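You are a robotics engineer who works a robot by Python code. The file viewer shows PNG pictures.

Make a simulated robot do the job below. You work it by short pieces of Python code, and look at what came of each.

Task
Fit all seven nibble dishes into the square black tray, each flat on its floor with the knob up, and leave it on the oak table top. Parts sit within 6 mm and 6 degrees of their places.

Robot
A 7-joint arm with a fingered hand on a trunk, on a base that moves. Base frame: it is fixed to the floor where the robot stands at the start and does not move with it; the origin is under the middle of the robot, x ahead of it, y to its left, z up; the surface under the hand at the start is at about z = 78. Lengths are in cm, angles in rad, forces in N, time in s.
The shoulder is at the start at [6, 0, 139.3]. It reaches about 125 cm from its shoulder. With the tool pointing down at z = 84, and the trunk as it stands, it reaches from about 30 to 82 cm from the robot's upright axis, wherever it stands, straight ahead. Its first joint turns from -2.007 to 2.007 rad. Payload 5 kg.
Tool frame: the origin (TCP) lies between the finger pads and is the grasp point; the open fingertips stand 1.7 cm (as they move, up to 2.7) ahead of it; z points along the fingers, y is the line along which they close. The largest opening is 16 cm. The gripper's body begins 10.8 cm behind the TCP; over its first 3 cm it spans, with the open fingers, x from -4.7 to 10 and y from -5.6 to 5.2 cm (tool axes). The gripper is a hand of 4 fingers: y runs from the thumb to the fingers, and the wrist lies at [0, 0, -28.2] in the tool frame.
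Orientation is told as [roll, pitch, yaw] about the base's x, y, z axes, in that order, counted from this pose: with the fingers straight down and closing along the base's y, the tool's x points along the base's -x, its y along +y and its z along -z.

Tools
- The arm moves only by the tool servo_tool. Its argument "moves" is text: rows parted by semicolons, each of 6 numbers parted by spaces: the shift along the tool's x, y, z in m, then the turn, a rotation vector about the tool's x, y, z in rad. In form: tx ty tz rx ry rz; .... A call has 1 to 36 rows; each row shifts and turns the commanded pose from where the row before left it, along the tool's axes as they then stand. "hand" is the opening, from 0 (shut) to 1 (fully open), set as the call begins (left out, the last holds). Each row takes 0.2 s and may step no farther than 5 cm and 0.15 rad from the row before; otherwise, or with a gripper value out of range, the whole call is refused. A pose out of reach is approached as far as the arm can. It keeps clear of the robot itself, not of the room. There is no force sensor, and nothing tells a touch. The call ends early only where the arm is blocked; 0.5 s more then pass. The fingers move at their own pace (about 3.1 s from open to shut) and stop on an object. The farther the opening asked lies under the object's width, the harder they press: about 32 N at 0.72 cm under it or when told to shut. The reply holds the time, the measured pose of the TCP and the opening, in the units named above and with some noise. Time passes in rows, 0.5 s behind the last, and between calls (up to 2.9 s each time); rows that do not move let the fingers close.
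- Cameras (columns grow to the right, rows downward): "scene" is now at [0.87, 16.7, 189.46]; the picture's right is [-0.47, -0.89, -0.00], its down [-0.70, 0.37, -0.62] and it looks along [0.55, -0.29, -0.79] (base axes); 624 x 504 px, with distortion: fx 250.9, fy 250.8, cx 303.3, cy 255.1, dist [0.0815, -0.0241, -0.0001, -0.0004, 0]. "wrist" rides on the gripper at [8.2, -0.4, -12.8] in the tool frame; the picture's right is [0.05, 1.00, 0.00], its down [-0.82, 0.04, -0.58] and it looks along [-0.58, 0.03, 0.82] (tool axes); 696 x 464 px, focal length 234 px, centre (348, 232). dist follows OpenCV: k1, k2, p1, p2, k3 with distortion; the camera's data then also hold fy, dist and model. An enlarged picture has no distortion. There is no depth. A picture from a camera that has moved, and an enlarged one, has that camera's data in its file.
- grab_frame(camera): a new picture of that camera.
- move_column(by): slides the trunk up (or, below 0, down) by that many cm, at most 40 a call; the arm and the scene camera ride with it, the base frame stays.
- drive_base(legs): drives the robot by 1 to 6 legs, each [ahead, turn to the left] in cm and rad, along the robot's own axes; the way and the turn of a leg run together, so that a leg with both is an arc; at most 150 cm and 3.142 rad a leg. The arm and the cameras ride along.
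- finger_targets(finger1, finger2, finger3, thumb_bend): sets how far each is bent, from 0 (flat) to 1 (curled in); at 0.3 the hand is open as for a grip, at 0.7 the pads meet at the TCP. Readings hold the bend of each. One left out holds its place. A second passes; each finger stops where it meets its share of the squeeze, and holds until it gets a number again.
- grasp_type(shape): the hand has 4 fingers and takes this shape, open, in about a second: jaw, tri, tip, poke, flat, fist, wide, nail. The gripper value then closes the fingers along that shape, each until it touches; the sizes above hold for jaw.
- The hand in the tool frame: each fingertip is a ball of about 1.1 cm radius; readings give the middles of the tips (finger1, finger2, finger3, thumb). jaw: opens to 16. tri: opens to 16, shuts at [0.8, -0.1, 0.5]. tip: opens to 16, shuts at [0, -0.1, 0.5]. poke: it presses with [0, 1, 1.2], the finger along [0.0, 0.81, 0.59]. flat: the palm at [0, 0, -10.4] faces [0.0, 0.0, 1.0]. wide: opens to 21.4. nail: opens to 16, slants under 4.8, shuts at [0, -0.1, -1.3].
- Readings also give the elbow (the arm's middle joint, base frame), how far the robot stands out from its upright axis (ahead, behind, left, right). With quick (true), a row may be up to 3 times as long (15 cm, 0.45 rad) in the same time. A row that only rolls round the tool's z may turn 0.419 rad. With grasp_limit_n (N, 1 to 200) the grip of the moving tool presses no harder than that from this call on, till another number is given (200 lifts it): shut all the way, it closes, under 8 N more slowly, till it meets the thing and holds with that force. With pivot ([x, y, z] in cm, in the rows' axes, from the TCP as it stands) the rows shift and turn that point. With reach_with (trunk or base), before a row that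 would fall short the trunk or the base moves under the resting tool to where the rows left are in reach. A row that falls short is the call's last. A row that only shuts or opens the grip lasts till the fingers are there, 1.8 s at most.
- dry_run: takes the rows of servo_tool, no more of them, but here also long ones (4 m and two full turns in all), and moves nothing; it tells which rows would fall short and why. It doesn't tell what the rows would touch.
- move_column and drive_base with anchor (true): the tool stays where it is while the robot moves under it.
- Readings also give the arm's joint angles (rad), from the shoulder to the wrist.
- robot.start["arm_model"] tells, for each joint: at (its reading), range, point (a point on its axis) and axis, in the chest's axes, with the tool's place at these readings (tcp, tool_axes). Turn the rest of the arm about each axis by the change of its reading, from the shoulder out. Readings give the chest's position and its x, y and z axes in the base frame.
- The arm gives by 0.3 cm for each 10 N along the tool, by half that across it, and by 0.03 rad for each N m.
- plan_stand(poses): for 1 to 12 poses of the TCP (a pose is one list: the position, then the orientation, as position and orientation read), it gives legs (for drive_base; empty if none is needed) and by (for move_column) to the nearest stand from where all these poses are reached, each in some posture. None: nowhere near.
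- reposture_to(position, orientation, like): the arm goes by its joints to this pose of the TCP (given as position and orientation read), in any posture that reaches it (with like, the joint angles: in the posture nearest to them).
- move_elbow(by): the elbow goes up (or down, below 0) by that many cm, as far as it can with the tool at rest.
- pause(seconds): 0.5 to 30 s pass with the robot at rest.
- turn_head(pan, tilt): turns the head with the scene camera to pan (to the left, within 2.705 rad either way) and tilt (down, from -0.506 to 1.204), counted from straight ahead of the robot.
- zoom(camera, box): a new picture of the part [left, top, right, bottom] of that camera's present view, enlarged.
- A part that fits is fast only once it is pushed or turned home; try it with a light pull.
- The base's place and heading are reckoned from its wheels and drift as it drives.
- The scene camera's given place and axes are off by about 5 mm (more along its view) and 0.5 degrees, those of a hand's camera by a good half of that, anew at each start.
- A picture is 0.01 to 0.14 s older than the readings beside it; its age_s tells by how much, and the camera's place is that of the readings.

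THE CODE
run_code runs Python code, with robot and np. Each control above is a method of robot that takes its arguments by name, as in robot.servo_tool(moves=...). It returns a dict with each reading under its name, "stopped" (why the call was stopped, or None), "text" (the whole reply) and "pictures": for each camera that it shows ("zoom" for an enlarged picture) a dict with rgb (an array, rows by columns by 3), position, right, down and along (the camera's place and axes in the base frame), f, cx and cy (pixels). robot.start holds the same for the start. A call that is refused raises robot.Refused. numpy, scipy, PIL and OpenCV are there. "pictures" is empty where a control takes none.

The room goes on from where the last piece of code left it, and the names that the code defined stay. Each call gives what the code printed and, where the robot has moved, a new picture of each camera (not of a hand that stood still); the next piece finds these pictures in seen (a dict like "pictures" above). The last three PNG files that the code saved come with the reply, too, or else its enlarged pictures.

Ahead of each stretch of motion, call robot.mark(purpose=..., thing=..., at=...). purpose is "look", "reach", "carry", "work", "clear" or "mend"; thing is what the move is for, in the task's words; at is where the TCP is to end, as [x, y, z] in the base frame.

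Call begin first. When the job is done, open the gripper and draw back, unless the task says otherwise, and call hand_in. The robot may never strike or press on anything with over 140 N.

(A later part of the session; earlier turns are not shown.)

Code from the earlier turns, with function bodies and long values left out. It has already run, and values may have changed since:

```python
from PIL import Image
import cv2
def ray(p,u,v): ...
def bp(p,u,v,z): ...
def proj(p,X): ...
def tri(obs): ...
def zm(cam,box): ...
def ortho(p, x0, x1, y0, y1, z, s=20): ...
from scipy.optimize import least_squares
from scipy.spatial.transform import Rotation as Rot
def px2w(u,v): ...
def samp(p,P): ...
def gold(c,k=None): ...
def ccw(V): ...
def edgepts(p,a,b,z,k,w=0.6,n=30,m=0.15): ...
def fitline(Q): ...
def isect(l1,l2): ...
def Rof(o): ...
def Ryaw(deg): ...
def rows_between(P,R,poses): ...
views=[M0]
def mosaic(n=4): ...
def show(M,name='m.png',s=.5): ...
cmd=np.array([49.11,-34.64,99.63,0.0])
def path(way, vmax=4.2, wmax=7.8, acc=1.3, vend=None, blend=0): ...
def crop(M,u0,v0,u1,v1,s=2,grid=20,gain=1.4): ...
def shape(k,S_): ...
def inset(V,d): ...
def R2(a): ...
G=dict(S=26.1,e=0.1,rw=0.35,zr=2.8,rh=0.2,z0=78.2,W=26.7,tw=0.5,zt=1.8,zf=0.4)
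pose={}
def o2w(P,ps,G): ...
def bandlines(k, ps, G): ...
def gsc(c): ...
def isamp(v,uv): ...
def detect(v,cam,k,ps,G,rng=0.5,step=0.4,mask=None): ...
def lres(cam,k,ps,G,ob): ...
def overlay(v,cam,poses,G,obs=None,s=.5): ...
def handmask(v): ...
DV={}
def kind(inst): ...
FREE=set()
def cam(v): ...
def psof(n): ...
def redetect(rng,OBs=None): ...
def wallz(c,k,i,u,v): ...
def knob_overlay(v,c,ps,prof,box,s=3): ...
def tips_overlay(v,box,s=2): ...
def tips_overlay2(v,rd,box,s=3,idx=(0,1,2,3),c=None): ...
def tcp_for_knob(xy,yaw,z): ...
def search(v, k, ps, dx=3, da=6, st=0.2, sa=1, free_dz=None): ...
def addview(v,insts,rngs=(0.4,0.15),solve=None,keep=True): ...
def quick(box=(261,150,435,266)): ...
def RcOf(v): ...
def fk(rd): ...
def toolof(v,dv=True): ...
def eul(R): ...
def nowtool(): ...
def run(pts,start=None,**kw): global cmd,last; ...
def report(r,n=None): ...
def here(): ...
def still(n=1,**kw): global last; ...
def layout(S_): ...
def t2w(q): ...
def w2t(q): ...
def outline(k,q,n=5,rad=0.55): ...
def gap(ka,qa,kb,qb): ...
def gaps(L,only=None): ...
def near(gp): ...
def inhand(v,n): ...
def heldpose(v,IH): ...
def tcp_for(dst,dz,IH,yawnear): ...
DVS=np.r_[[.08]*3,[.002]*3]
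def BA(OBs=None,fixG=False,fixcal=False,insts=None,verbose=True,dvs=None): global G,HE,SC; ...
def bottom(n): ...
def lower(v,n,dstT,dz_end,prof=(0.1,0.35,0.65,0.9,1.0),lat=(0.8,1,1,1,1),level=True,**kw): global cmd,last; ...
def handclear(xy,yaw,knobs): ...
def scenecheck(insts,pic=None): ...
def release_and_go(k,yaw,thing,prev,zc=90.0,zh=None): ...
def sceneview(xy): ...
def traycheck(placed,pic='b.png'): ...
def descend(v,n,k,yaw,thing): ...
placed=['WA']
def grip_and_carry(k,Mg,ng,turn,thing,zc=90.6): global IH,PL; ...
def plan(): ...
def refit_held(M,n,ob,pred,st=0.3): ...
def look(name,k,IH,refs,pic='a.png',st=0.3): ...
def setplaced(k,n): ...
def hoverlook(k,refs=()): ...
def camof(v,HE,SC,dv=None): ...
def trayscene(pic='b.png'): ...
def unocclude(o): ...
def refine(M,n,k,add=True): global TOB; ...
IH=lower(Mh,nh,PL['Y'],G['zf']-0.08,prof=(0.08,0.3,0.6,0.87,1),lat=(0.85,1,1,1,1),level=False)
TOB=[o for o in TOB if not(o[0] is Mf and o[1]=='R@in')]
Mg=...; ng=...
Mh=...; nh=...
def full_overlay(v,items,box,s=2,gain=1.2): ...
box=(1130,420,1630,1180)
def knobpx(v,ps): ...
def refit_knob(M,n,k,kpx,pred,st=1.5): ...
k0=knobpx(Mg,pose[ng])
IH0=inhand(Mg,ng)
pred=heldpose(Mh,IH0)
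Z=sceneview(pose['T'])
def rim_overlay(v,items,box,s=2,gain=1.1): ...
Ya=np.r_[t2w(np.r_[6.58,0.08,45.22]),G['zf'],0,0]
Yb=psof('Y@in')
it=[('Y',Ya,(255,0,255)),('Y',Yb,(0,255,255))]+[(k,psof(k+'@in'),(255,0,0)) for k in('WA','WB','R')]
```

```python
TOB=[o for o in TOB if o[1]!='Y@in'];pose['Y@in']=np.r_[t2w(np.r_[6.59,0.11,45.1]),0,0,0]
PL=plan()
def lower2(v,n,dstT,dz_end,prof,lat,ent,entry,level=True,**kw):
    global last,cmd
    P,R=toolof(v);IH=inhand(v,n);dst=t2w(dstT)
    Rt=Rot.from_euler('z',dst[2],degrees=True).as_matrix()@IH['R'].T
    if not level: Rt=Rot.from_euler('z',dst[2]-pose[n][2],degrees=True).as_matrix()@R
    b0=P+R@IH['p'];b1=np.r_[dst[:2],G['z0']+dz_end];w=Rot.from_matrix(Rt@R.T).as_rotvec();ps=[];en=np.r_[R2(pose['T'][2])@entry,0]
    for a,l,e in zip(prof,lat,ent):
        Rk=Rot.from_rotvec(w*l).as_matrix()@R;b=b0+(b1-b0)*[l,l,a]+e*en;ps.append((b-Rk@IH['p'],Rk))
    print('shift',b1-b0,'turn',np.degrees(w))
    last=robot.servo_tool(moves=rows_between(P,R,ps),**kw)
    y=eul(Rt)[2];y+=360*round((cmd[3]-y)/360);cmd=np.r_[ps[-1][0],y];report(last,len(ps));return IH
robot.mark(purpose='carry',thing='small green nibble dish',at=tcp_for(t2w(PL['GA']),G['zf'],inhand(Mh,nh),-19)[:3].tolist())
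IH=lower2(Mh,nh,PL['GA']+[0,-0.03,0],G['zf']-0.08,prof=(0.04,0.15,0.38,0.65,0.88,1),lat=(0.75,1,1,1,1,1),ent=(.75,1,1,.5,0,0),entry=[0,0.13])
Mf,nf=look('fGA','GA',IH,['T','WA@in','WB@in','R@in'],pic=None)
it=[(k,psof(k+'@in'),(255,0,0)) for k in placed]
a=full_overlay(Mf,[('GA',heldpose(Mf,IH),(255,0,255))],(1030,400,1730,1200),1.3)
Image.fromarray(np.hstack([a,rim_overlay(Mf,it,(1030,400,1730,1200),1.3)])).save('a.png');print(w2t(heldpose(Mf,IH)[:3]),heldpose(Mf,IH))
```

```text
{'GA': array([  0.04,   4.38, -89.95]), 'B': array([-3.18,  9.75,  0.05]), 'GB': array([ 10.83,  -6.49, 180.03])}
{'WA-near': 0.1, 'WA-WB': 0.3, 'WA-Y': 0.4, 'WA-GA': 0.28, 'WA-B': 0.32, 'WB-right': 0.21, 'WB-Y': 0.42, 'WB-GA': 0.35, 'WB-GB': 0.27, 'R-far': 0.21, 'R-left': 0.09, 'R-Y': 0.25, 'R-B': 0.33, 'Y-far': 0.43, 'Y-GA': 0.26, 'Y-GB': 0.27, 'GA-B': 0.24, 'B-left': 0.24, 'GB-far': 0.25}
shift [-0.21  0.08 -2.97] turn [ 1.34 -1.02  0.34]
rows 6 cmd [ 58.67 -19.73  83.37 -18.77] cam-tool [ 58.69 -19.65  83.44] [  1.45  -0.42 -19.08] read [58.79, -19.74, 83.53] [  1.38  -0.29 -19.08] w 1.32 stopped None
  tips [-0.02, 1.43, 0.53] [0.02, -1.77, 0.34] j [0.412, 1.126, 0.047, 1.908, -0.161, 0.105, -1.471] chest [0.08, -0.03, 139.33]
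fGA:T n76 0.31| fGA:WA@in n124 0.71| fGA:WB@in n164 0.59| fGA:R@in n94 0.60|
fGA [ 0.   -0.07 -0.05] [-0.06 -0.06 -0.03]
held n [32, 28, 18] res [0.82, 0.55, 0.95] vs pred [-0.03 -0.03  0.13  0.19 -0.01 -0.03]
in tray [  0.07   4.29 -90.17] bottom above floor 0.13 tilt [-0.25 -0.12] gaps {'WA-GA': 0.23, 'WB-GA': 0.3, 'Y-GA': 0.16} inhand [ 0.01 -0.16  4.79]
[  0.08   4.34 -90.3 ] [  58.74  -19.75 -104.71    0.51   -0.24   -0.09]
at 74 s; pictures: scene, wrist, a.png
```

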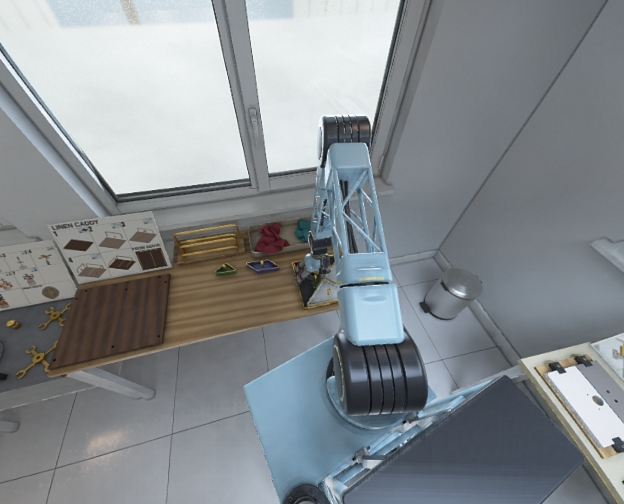

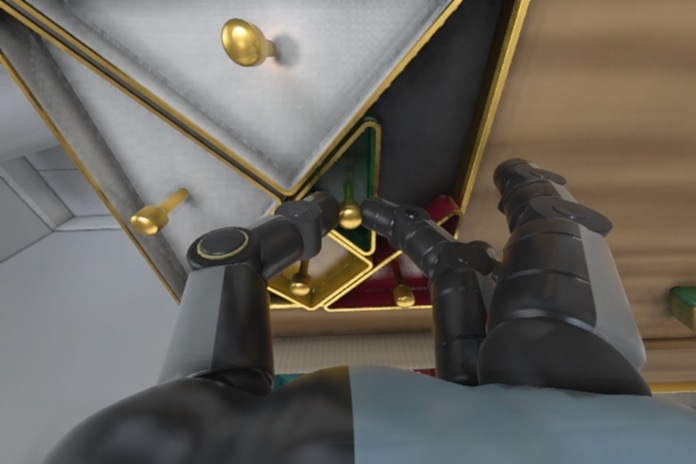

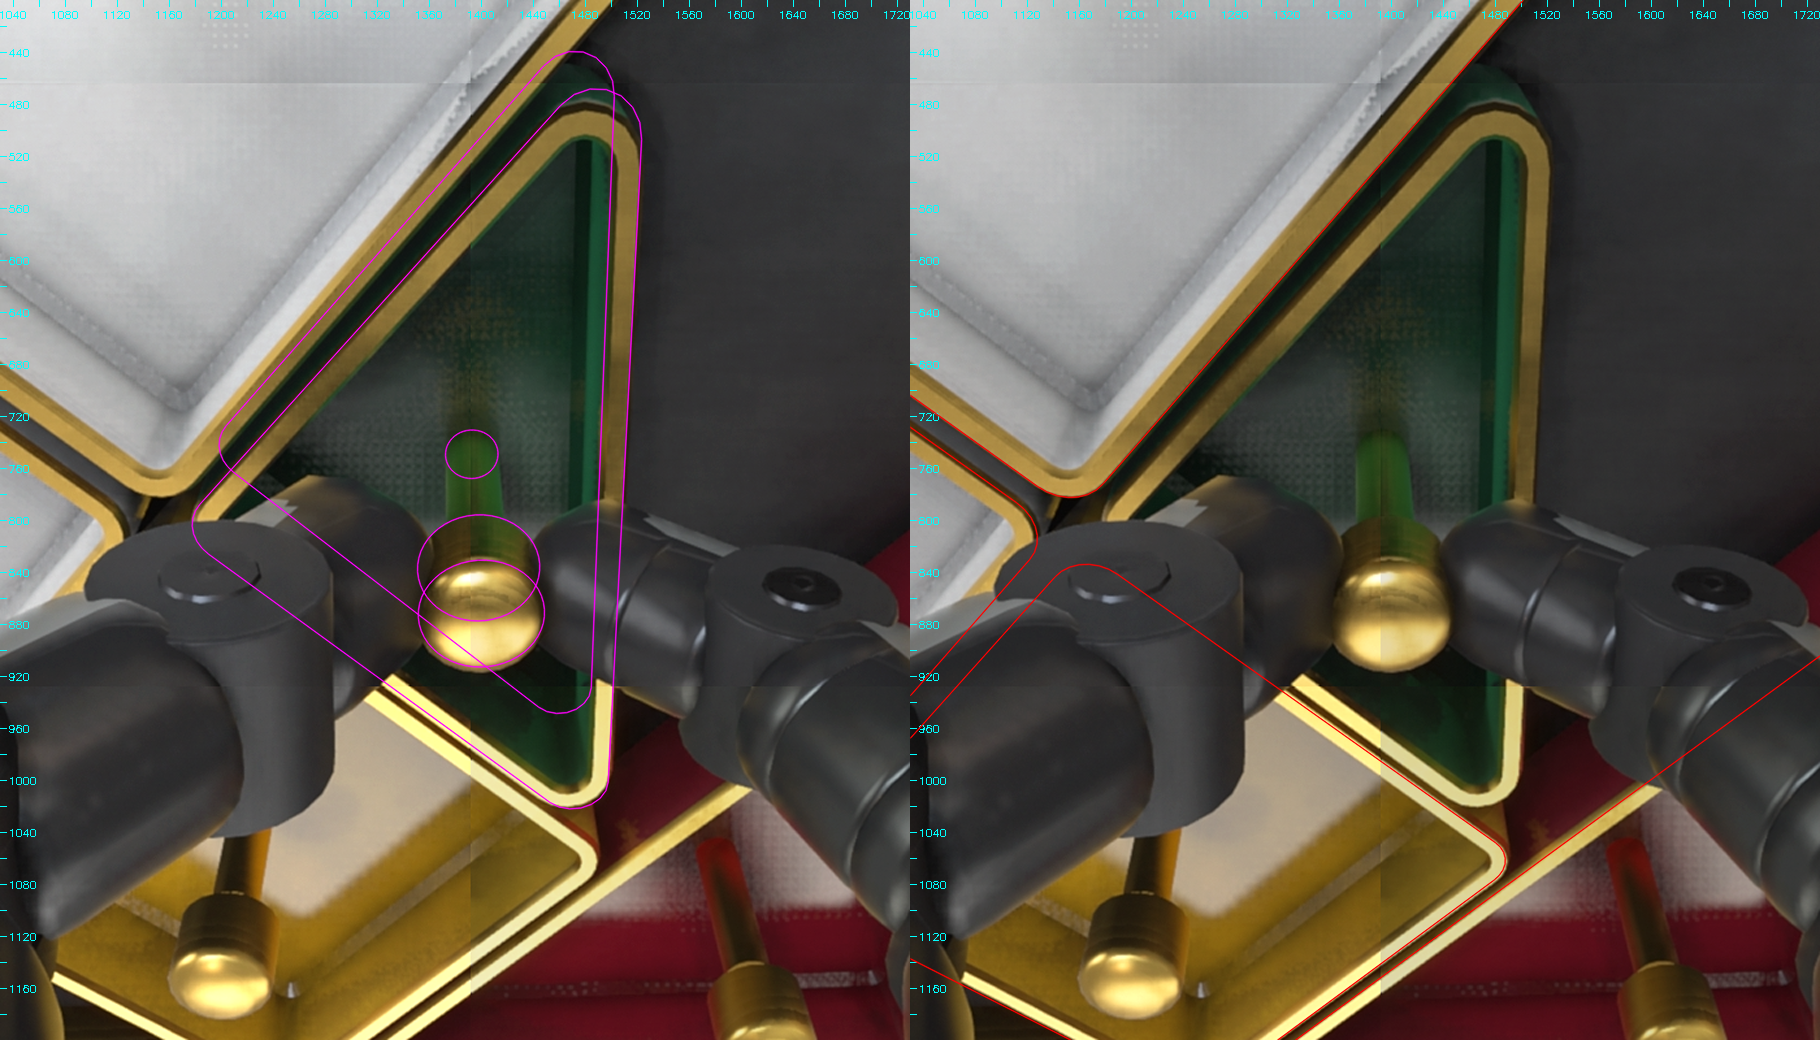

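```python
pose[nf]=heldpose(Mf,IH);pose[nf][:3]=t2w(np.r_[0.08,4.32,-90.25]);pose[nf][4:]=0
TOB+= [o for o in Mf['obs'][:-1]]
setplaced('GA',nf)
def grip_and_carry(k,Mg,ng,turn,thing,zc=90.6):
    global IH,PL,Mc
    PL=plan();I0=inhand(Mg,ng)
    h=here();robot.mark(purpose='reach',thing=thing,at=h[:3].tolist())
    still(1,hand=0,grasp_limit_n=20)
    M=mosaic();M['name']='c'+k;n=k+'@c';views.append(M);Mc=M
    pred=heldpose(M,I0);pose[n]=pred.copy();c=cam(M)
    for rg in(0.4,0.25,0.15):
        ob=detect(M,c,k,pose[n],G,rg)
        def f(x):
            r=lres(c,k,x,G,ob)/0.9;r=np.sign(r)*np.sqrt(np.log1p(r*r))*0.3
            return np.r_[r,(x[4:]-pred[4:])/0.5,(x[3]-pred[3])/0.03,(x[:3]-pred[:3])/[.3,.3,4]]
        pose[n]=least_squares(f,pose[n]).x
    IH=inhand(M,n);print('inhand',IH['p'],'change on closing',pose[n]-pred,len(ob))
    if not(0.9<last['width']<1.7 and abs(IH['p'][0])<0.5): print('CHECK GRIP');show(M);return False
    dst=t2w(PL[k]);dst[2]=pose[n][2]+turn+((dst[2]-pose[n][2]-turn+45)%90-45)
    h=here();hv=tcp_for(dst,G['zf']+G['zr']+0.6,IH,h[3]+turn)
    robot.mark(purpose='carry',thing=thing,at=tcp_for(dst,G['zf'],IH,hv[3])[:3].tolist())
    pts=path([h,np.r_[h[:2],zc,h[3]],np.r_[hv[:2],zc,hv[3]],hv],blend=2.5,vmax=4.0,acc=.9)
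    if len(pts)>36: pts=path([h,np.r_[h[:2],zc,h[3]],np.r_[hv[:2],zc,hv[3]],hv],blend=2.5,vmax=4.0,wmax=8.3,acc=1.2)
    run(pts);return True
r=release_and_go('B',20,'blue nibble dish','small green nibble dish',zc=90.3)
Mo,no,ok=hoverlook('B');print(ok)
if ok: Mg,ng,ok=descend(Mo,no,'B',20,'blue nibble dish')
print(ok)
```

```text
rows None cmd [ 58.67 -19.73  83.37 -18.77] cam-tool [ 58.75 -19.75  83.4 ] [  1.36  -0.52 -19.06] read [58.71, -19.73, 83.32] [  1.43  -0.52 -19.02] w 3.01 stopped None
  tips [0.0, 2.58, 0.59] [0.0, -2.74, 0.44] j [0.41, 1.126, 0.045, 1.908, -0.161, 0.103, -1.47] chest [0.08, -0.04, 139.32]
rows 13 cmd [79.54  0.48 86.54 20.  ] cam-tool [79.53  0.66 86.56] [-0.01 -0.07 19.91] read [79.57, 0.57, 86.46] [ 0.06  0.   19.94] w 3.54 stopped None
  tips [0.05, 2.8, 0.57] [0.03, -3.0, 0.42] j [0.091, 1.204, 0.148, 1.452, -0.29, 0.506, -1.7] chest [0.02, -0.04, 139.23]
oB:B@1 n130 0.50|
B@1 [79.5   0.5  72.65  0.    0.    0.  ]
oB [ 0.    0.   -0.06] [-0.    0.02 -0.  ]
moved by [-0.07  0.12  0.01]
True
rows 4 cmd [79.47  0.59 82.94 20.  ] cam-tool [79.4   0.53 82.88] [ 0.06  0.18 20.48] read [79.49, 0.55, 82.96] [-0.06  0.11 20.4 ] w 3.54 stopped None
  tips [0.05, 2.8, 0.57] [0.03, -3.0, 0.42] j [0.089, 1.267, 0.147, 1.412, -0.302, 0.489, -1.703] chest [0.02, -0.03, 139.23]
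gB:B@pre n136 0.52|
B@pre [79.51  0.47 72.77  0.    0.    0.  ]
gB [ 0.   -0.    0.07] [ 0.03 -0.04 -0.  ]
knob in tool [-0.07 -0.09  0.44]
True
at 80 s; pictures: scene, wrist, c.png, a.png
```

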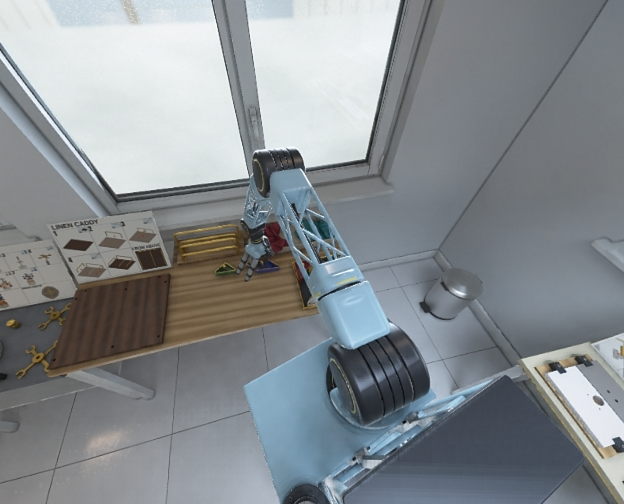

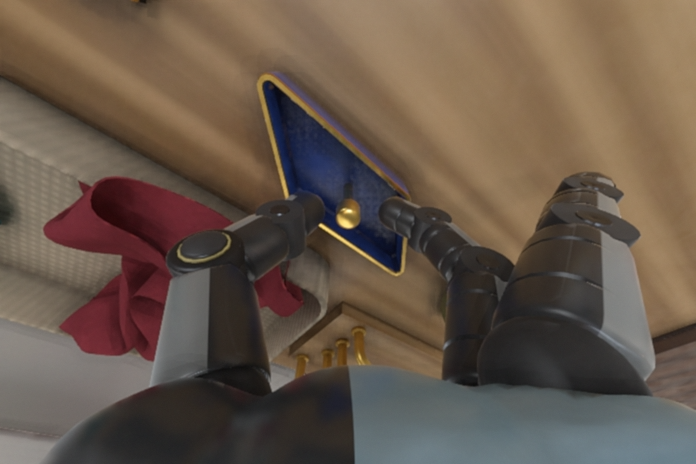

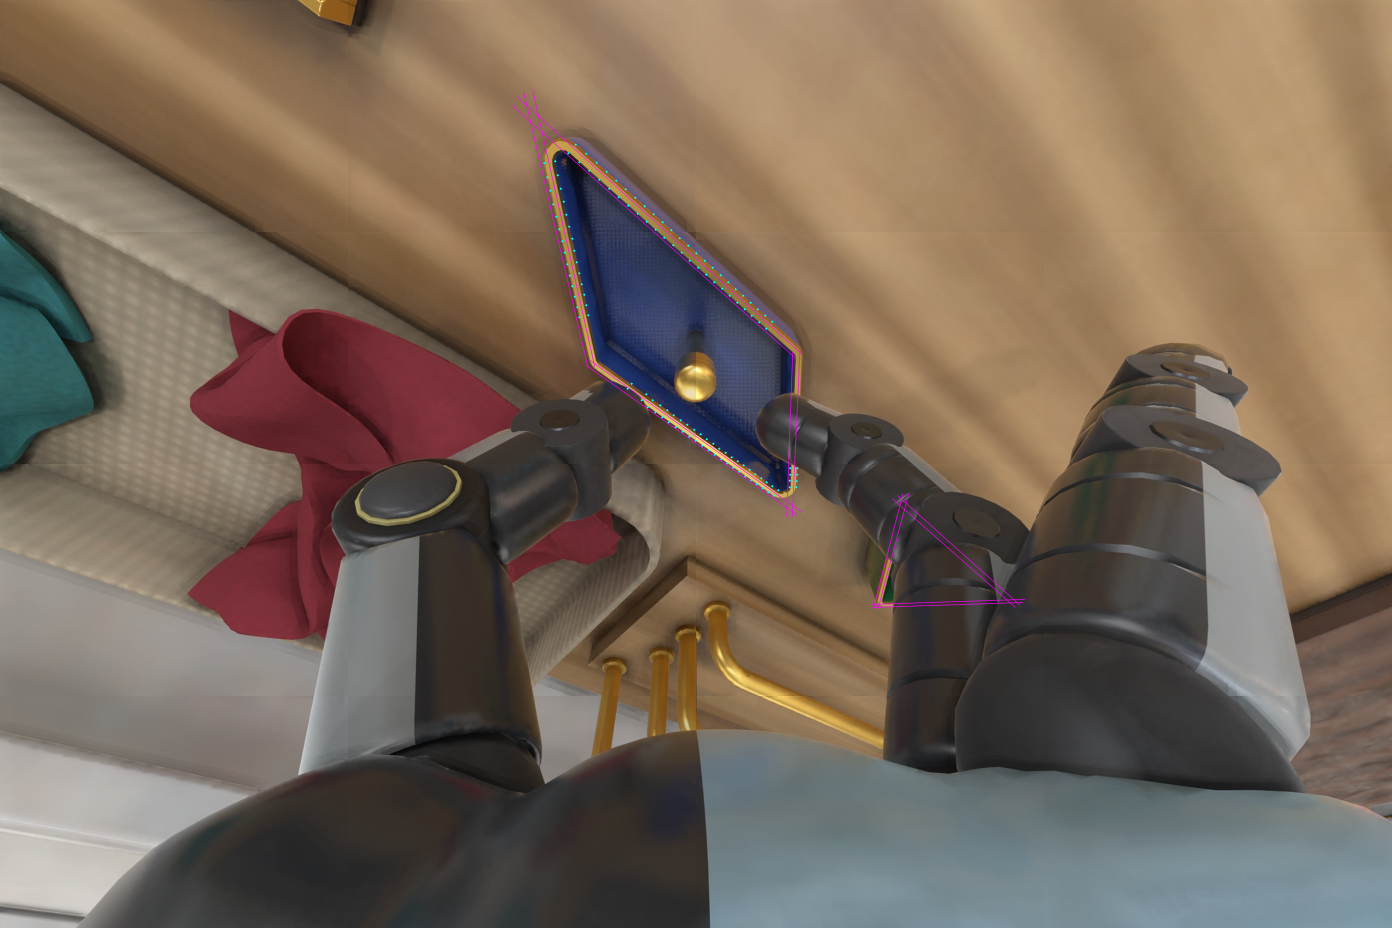

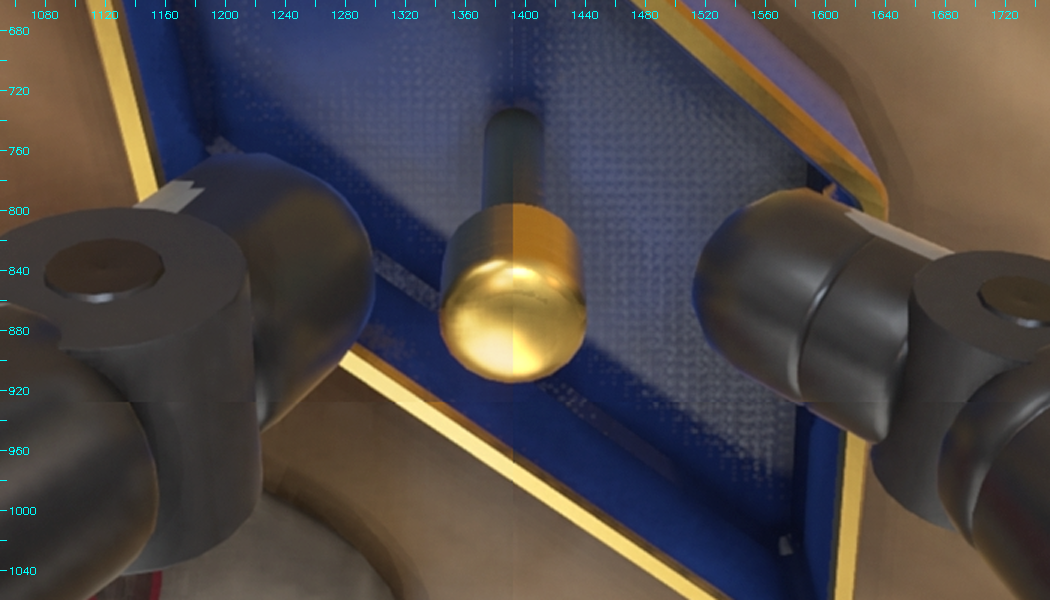

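```python
if grip_and_carry('B',Mg,ng,-87,'blue nibble dish',zc=91.3):
    Mh,nh=look('hB','B',IH,['T']+[k+'@in' for k in placed if k!='Y'],st=0.5)
    Image.fromarray(np.hstack([full_overlay(Mg,[('B',pose[ng],(255,0,255))],(1000,260,1700,1160),1.2),full_overlay(Mh,[('B',pose[nh],(255,0,255))],(1000,260,1700,1160),1.2)])).save('b.png')
```

```text
{'B': array([-3.17,  9.74,  0.  ]), 'GB': array([ 10.83,  -6.49, 180.04])}
{'WA-near': 0.1, 'WA-WB': 0.3, 'WA-Y': 0.4, 'WA-GA': 0.26, 'WA-B': 0.32, 'WB-right': 0.21, 'WB-Y': 0.42, 'WB-GA': 0.33, 'WB-GB': 0.27, 'R-far': 0.21, 'R-left': 0.09, 'R-Y': 0.25, 'R-B': 0.33, 'Y-far': 0.43, 'Y-GA': 0.17, 'Y-GB': 0.27, 'GA-B': 0.26, 'B-left': 0.26, 'GB-far': 0.25}
rows None cmd [79.47  0.59 82.94 20.  ] cam-tool [79.4   0.51 82.83] [ 0.08  0.16 20.49] read [79.48, 0.54, 82.91] [-0.06  0.11 20.4 ] w 1.19 stopped None
  tips [0.01, 1.31, 0.58] [0.02, -1.88, 0.32] j [0.091, 1.267, 0.147, 1.412, -0.302, 0.487, -1.705] chest [0.03, -0.03, 139.22]
inhand [-0.1  -0.08  5.02] change on closing [ 0.01  0.02 -0.05  0.01  0.03 -0.15] 122
rows 18 cmd [ 56.97 -13.58  86.9  -66.65] cam-tool [ 57.2  -13.33  86.95] [  0.02   0.06 -66.87] read [56.92, -13.46, 86.92] [ -0.11   0.23 -66.81] w 1.19 stopped None
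  tips [0.01, 1.41, 0.61] [0.02, -1.88, 0.32] j [0.239, 1.04, -0.023, 2.032, 0.271, 0.073, -0.925] chest [0.08, 0.01, 139.28]
hB:T n284 0.71| hB:WA@in n128 3.64| hB:WB@in n146 0.49| hB:R@in n98 0.81| hB:GA@in n16 2.54|
hB [-0.37 -0.06 -0.16] [-0.31 -0.05  0.  ]
held n [48, 28, 36, 10] res [0.67, 0.8, 1.09, 1.08] vs pred [-0.05 -0.   -0.29 -0.04  0.01  0.21]
in tray [-3.38  9.79 -0.51] bottom above floor 3.29 tilt [-0.55  0.15] gaps {'WA-B': 0.22, 'R-B': 0.45, 'GA-B': 0.28, 'B-left': 0.13} inhand [-0.09 -0.14  5.06]
at 86 s; pictures: scene, wrist, a.png, b.png
```

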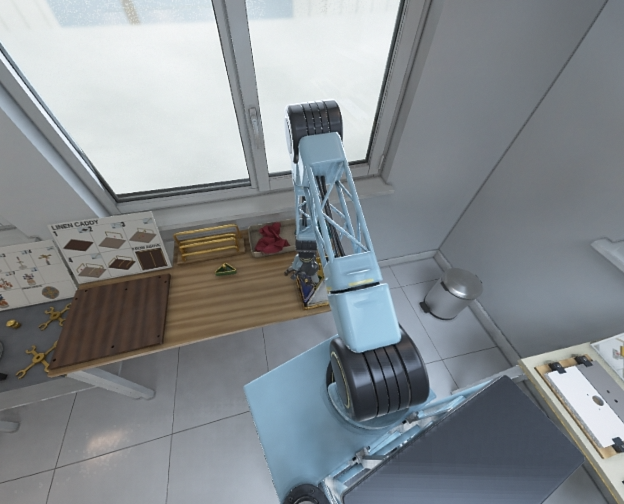

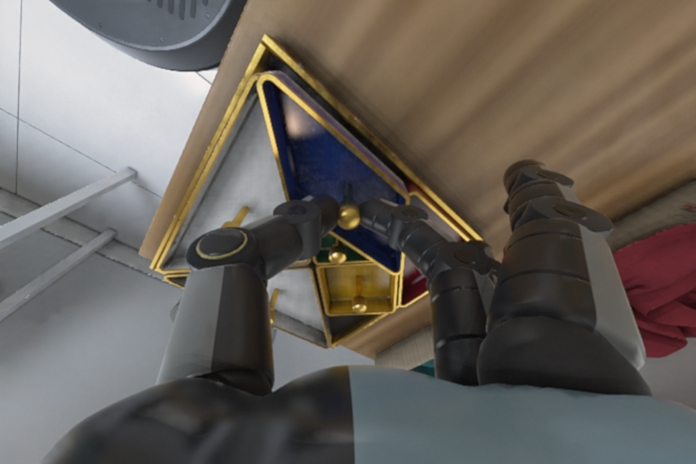

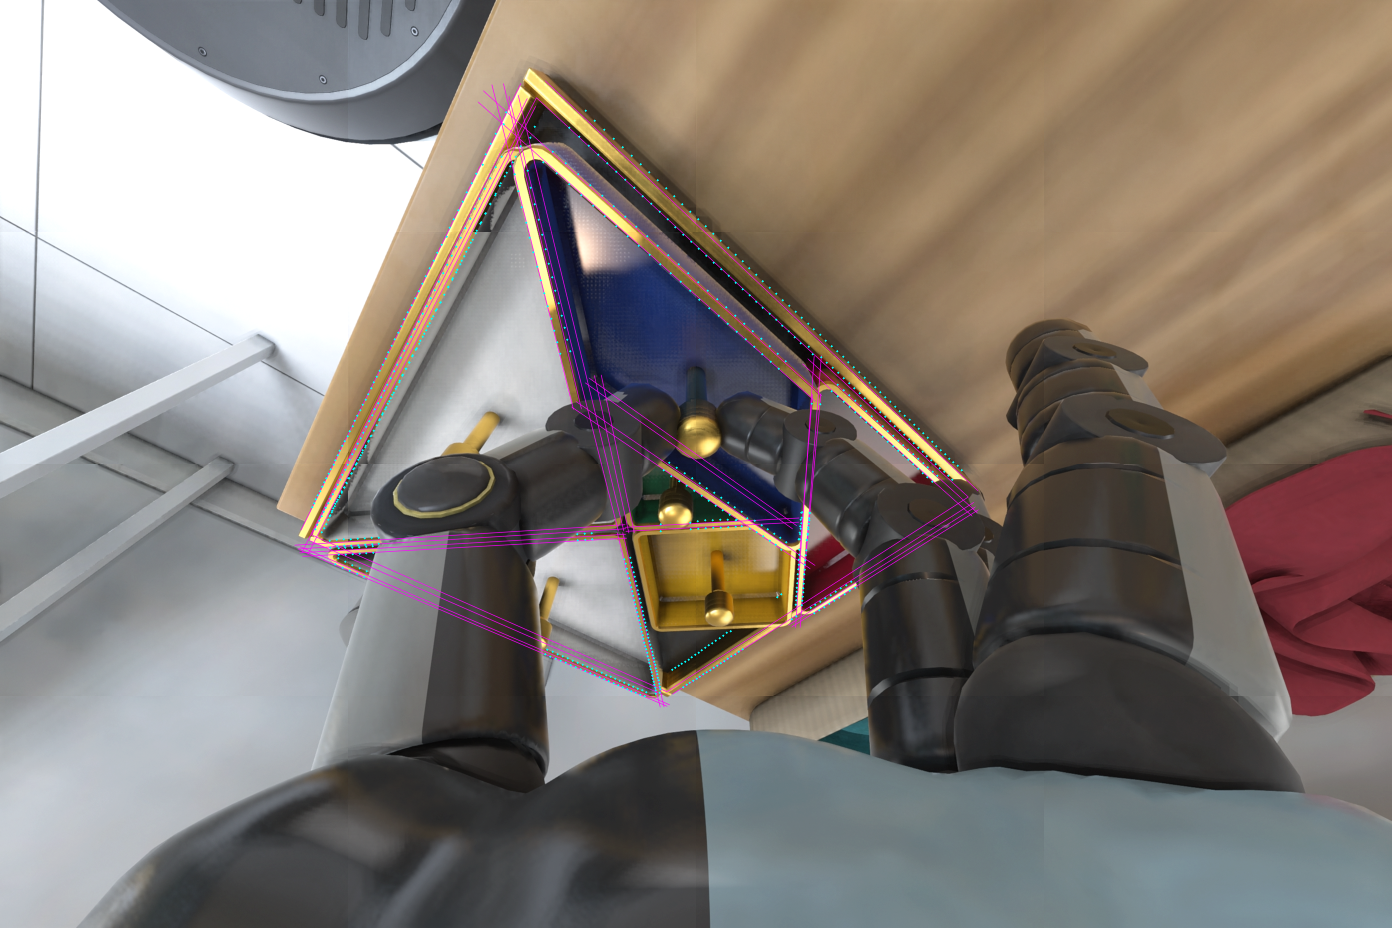

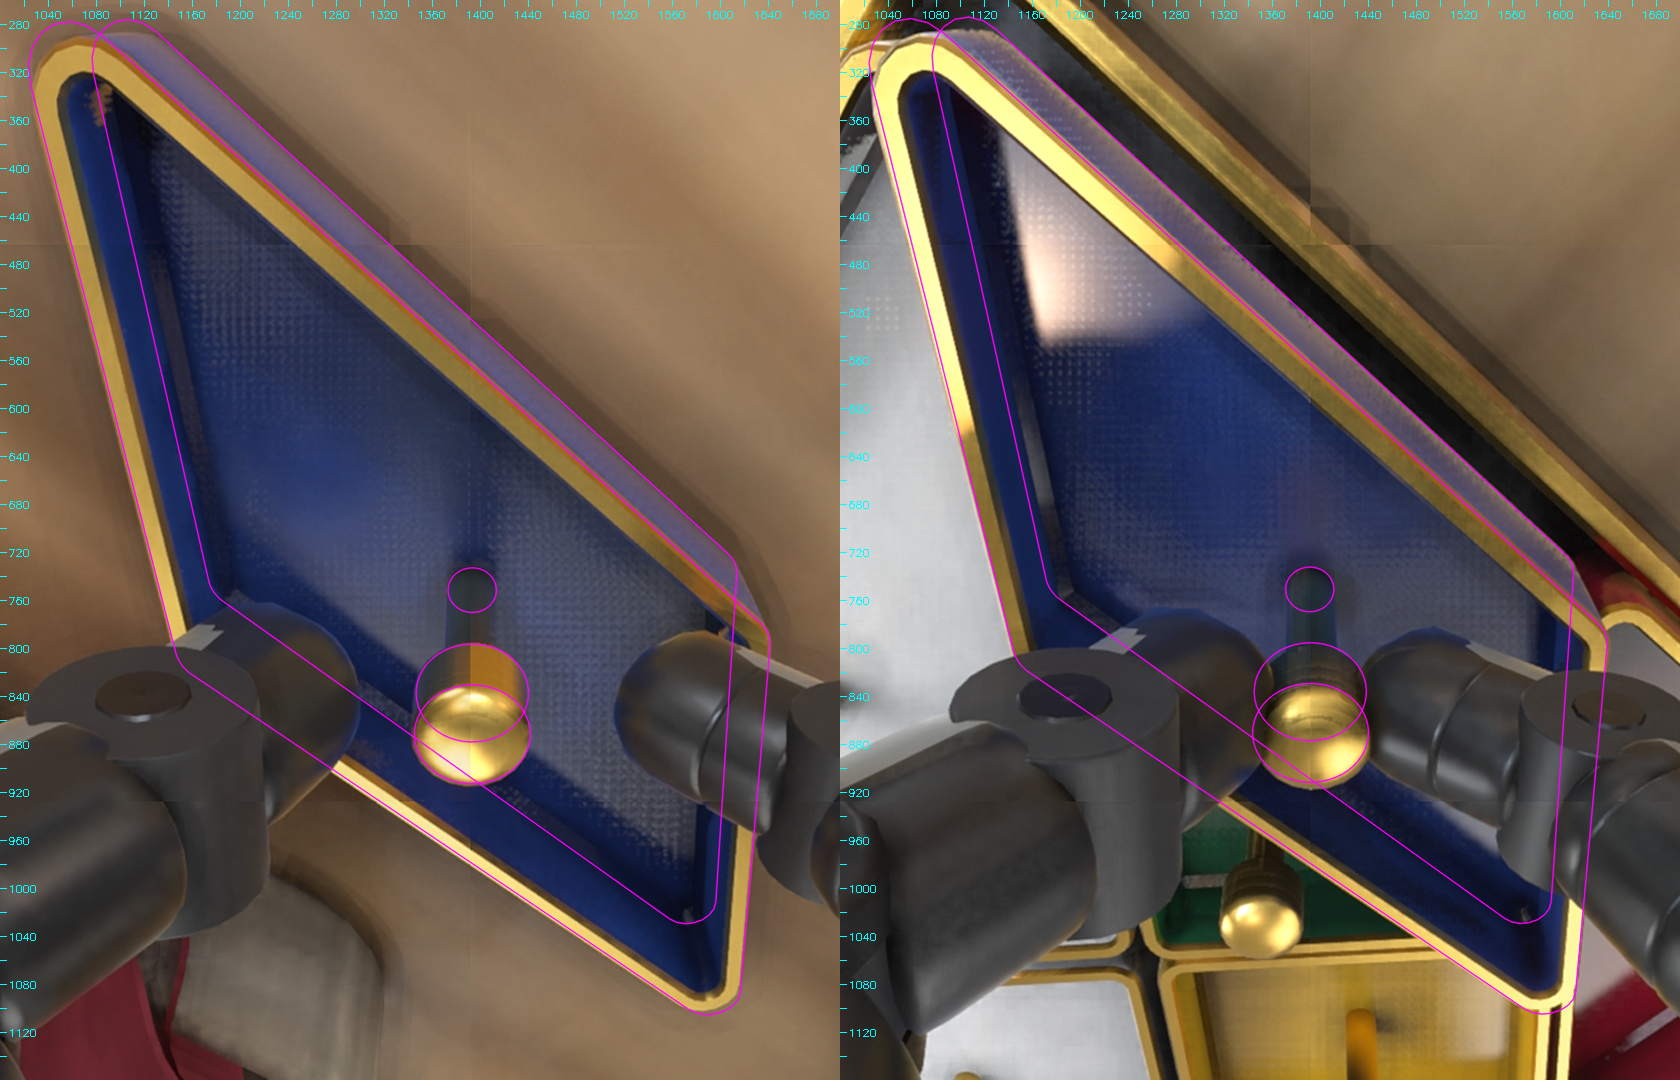

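```python
def held_mask(M,k,ps):
    O=outline(k,np.zeros(3),8);P=np.r_[o2w(np.c_[O,np.full(len(O),G['zr'])],ps,G),o2w(np.c_[O,np.zeros(len(O))],ps,G)]
    m=np.zeros(M['rgb'].shape[:2],np.uint8);cv2.fillConvexPoly(m,cv2.convexHull(proj(cam(M),P).astype(np.int32)),1)
    return cv2.dilate(m,np.ones((31,31),np.uint8))
def relocal(M,n,k,refs,solve=()):
    I=inhand(M,n);m=held_mask(M,k,pose[n]);new=[[M,j,None] for j in refs]
    for rg in(0.25,0.15,0.1):
        for o in new: o[2]=detect(M,cam(M),kind(o[1]),psof(o[1]),G,rg,mask=m);unocclude(o)
        BA(new,fixG=True,fixcal=True,insts=list(solve),verbose=rg==0.1,dvs=DVS*1.6)
    pose[n]=heldpose(M,I);M['obs']=new+[M['obs'][-1]]
    L={j:w2t(pose[j+'@in']) for j in placed};L[k]=w2t(bottom(n));print('held',L[k],'above floor %.2f'%(pose[n][3]-G['zf']),pose[n][4:],near(gaps(L,k)))
def all_overlay(M,box,s,gain=1.1):
    im=rim_overlay(M,[(k,psof(k+'@in'),(255,0,0)) for k in placed],box,s,gain);c=cam(M);a=np.linspace(0,2*np.pi,50)
    def pl(P,col): cv2.polylines(im,[(((proj(c,P)-box[:2]+.5)*s-.5)*16).astype(np.int32)],True,col,1,cv2.LINE_AA,4)
    for k in placed: pl(o2w(np.c_[.78*np.cos(a),.78*np.sin(a),np.full(50,5.12)],psof(k+'@in'),G),(255,0,255))
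    for w in(G['W'],G['W']+2*G['tw']):
        V=shape('T',w);pl(o2w(np.c_[V,np.full(4,G['zt'])],pose['T'],G),(0,255,255))
    return im
relocal(Mh,nh,'B',['T','WA@in','WB@in','R@in','GA@in'])
Image.fromarray(all_overlay(Mh,(560,100,2000,1440),1)).save('a.png')
Image.fromarray(all_overlay(Mh,(1100,940,1760,1420),2.2)).save('b.png')
```

```text
hB:T n160 0.86| hB:WA@in n126 0.42| hB:WB@in n146 0.33| hB:R@in n78 0.54| hB:GA@in n12 2.04|
hB [-0.44 -0.06 -0.1 ] [-0.23 -0.04  0.08]
held [-3.44  9.8  -0.44] above floor 3.35 [-0.47  0.16] {'WA-B': 0.18, 'R-B': 0.48, 'GA-B': 0.3, 'B-left': 0.13}
at 86 s; pictures: a.png, b.png
```

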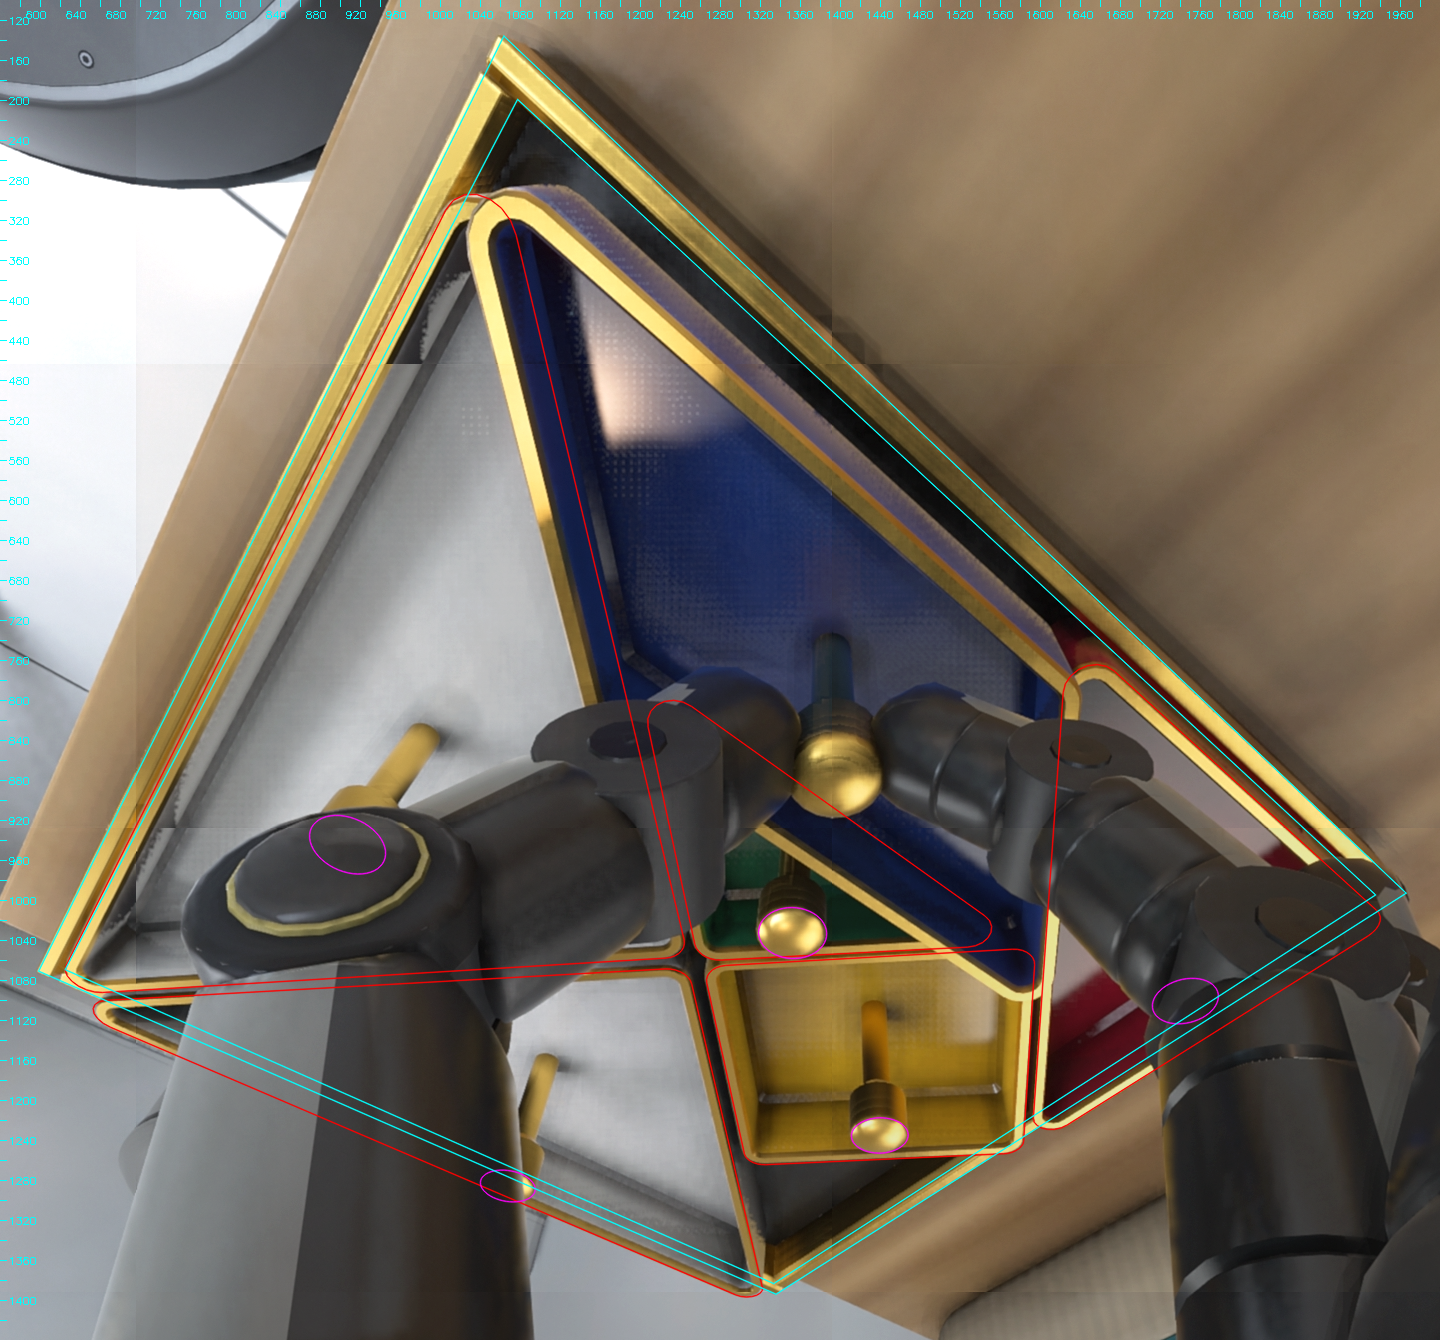

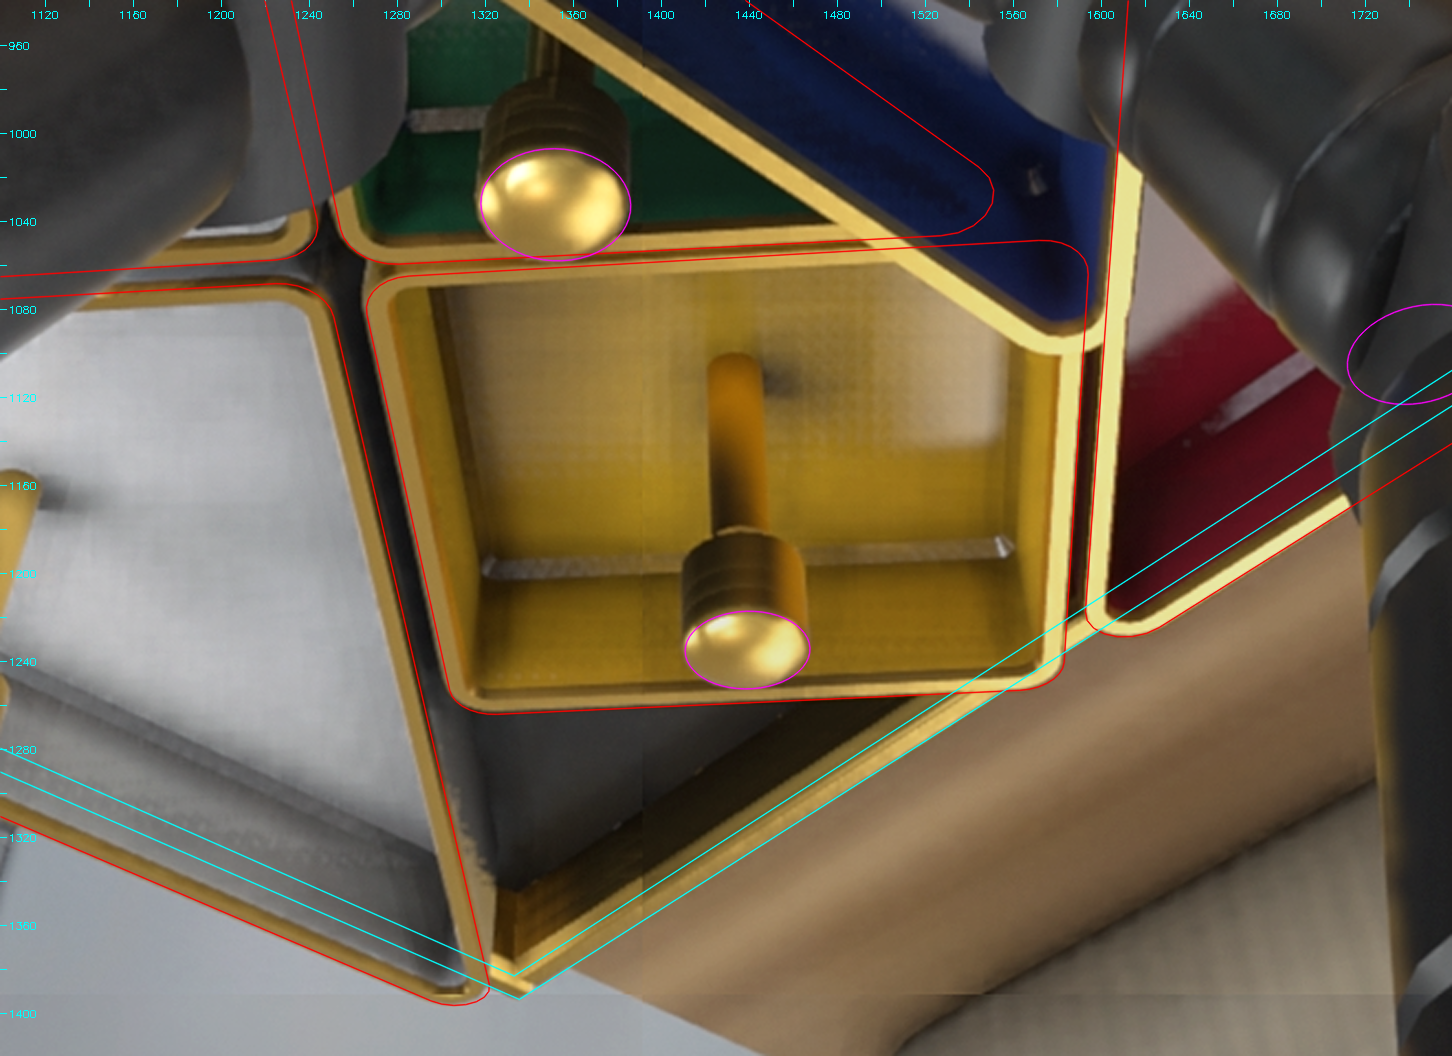

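```python
robot.mark(purpose='carry',thing='blue nibble dish',at=tcp_for(t2w(PL['B']),G['zf'],inhand(Mh,nh),-67)[:3].tolist())
IH=lower2(Mh,nh,PL['B']+[0,0.02,0],G['zt']+0.25,prof=(0.08,0.3,0.7,1),lat=(0.75,1,1,1),ent=(0,0,0,0),entry=[0,0],level=False)
def look2(name,k,IH,prev,refs):
    M=mosaic();M['name']=name;views.append(M);n=k+'@'+name;FREE.add(n)
    DV[id(M)]=DV[id(prev)]*0.7;pose[n]=heldpose(M,IH);M['obs']=[[M,n,np.zeros((0,4))]]
    relocal(M,n,k,refs)
    ob=detect(M,cam(M),k,pose[n],G,0.2);r=lres(cam(M),k,pose[n],G,ob);print('held edge residuals px',[round(float(np.median(r[ob[:,0]==e])),1) for e in np.unique(ob[:,0])])
    return M,n
Mh2,nh2=look2('h2B','B',IH,Mh,['T','WA@in','WB@in','R@in'])
im=all_overlay(Mh2,(860,100,1860,1440),1);im2=full_overlay(Mh2,[('B',pose[nh2],(255,0,255))],(960,100,1760,1440),1)
Image.fromarray(np.hstack([im,im2])).save('a.png')
```

```text
shift [ 0.25 -0.11 -1.56] turn [ 0.   -0.    0.44]
rows 4 cmd [ 57.04 -13.54  85.32 -66.36] cam-tool [ 57.3  -13.53  85.59] [ -0.02   0.   -66.64] read [57.4, -13.56, 85.42] [ -0.11   0.11 -66.81] w 1.19 stopped None
  tips [0.01, 1.41, 0.61] [0.02, -1.88, 0.32] j [0.243, 1.072, -0.019, 2.007, 0.267, 0.065, -0.923] chest [0.07, 0.02, 139.28]
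h2B:T n150 0.77| h2B:WA@in n126 0.34| h2B:WB@in n154 0.45| h2B:R@in n82 0.81|
h2B [-0.2 -0.  -0.2] [-0.11 -0.14 -0.14]
held [-3.09  9.77 -0.42] above floor 1.87 [-0.41  0.07] {'WA-B': 0.4, 'R-B': 0.26, 'GA-B': 0.27, 'B-left': 0.17}
held edge residuals px [-0.2, -1.5, 2.0, 1.5]
at 87 s; pictures: scene, wrist, a.png
```

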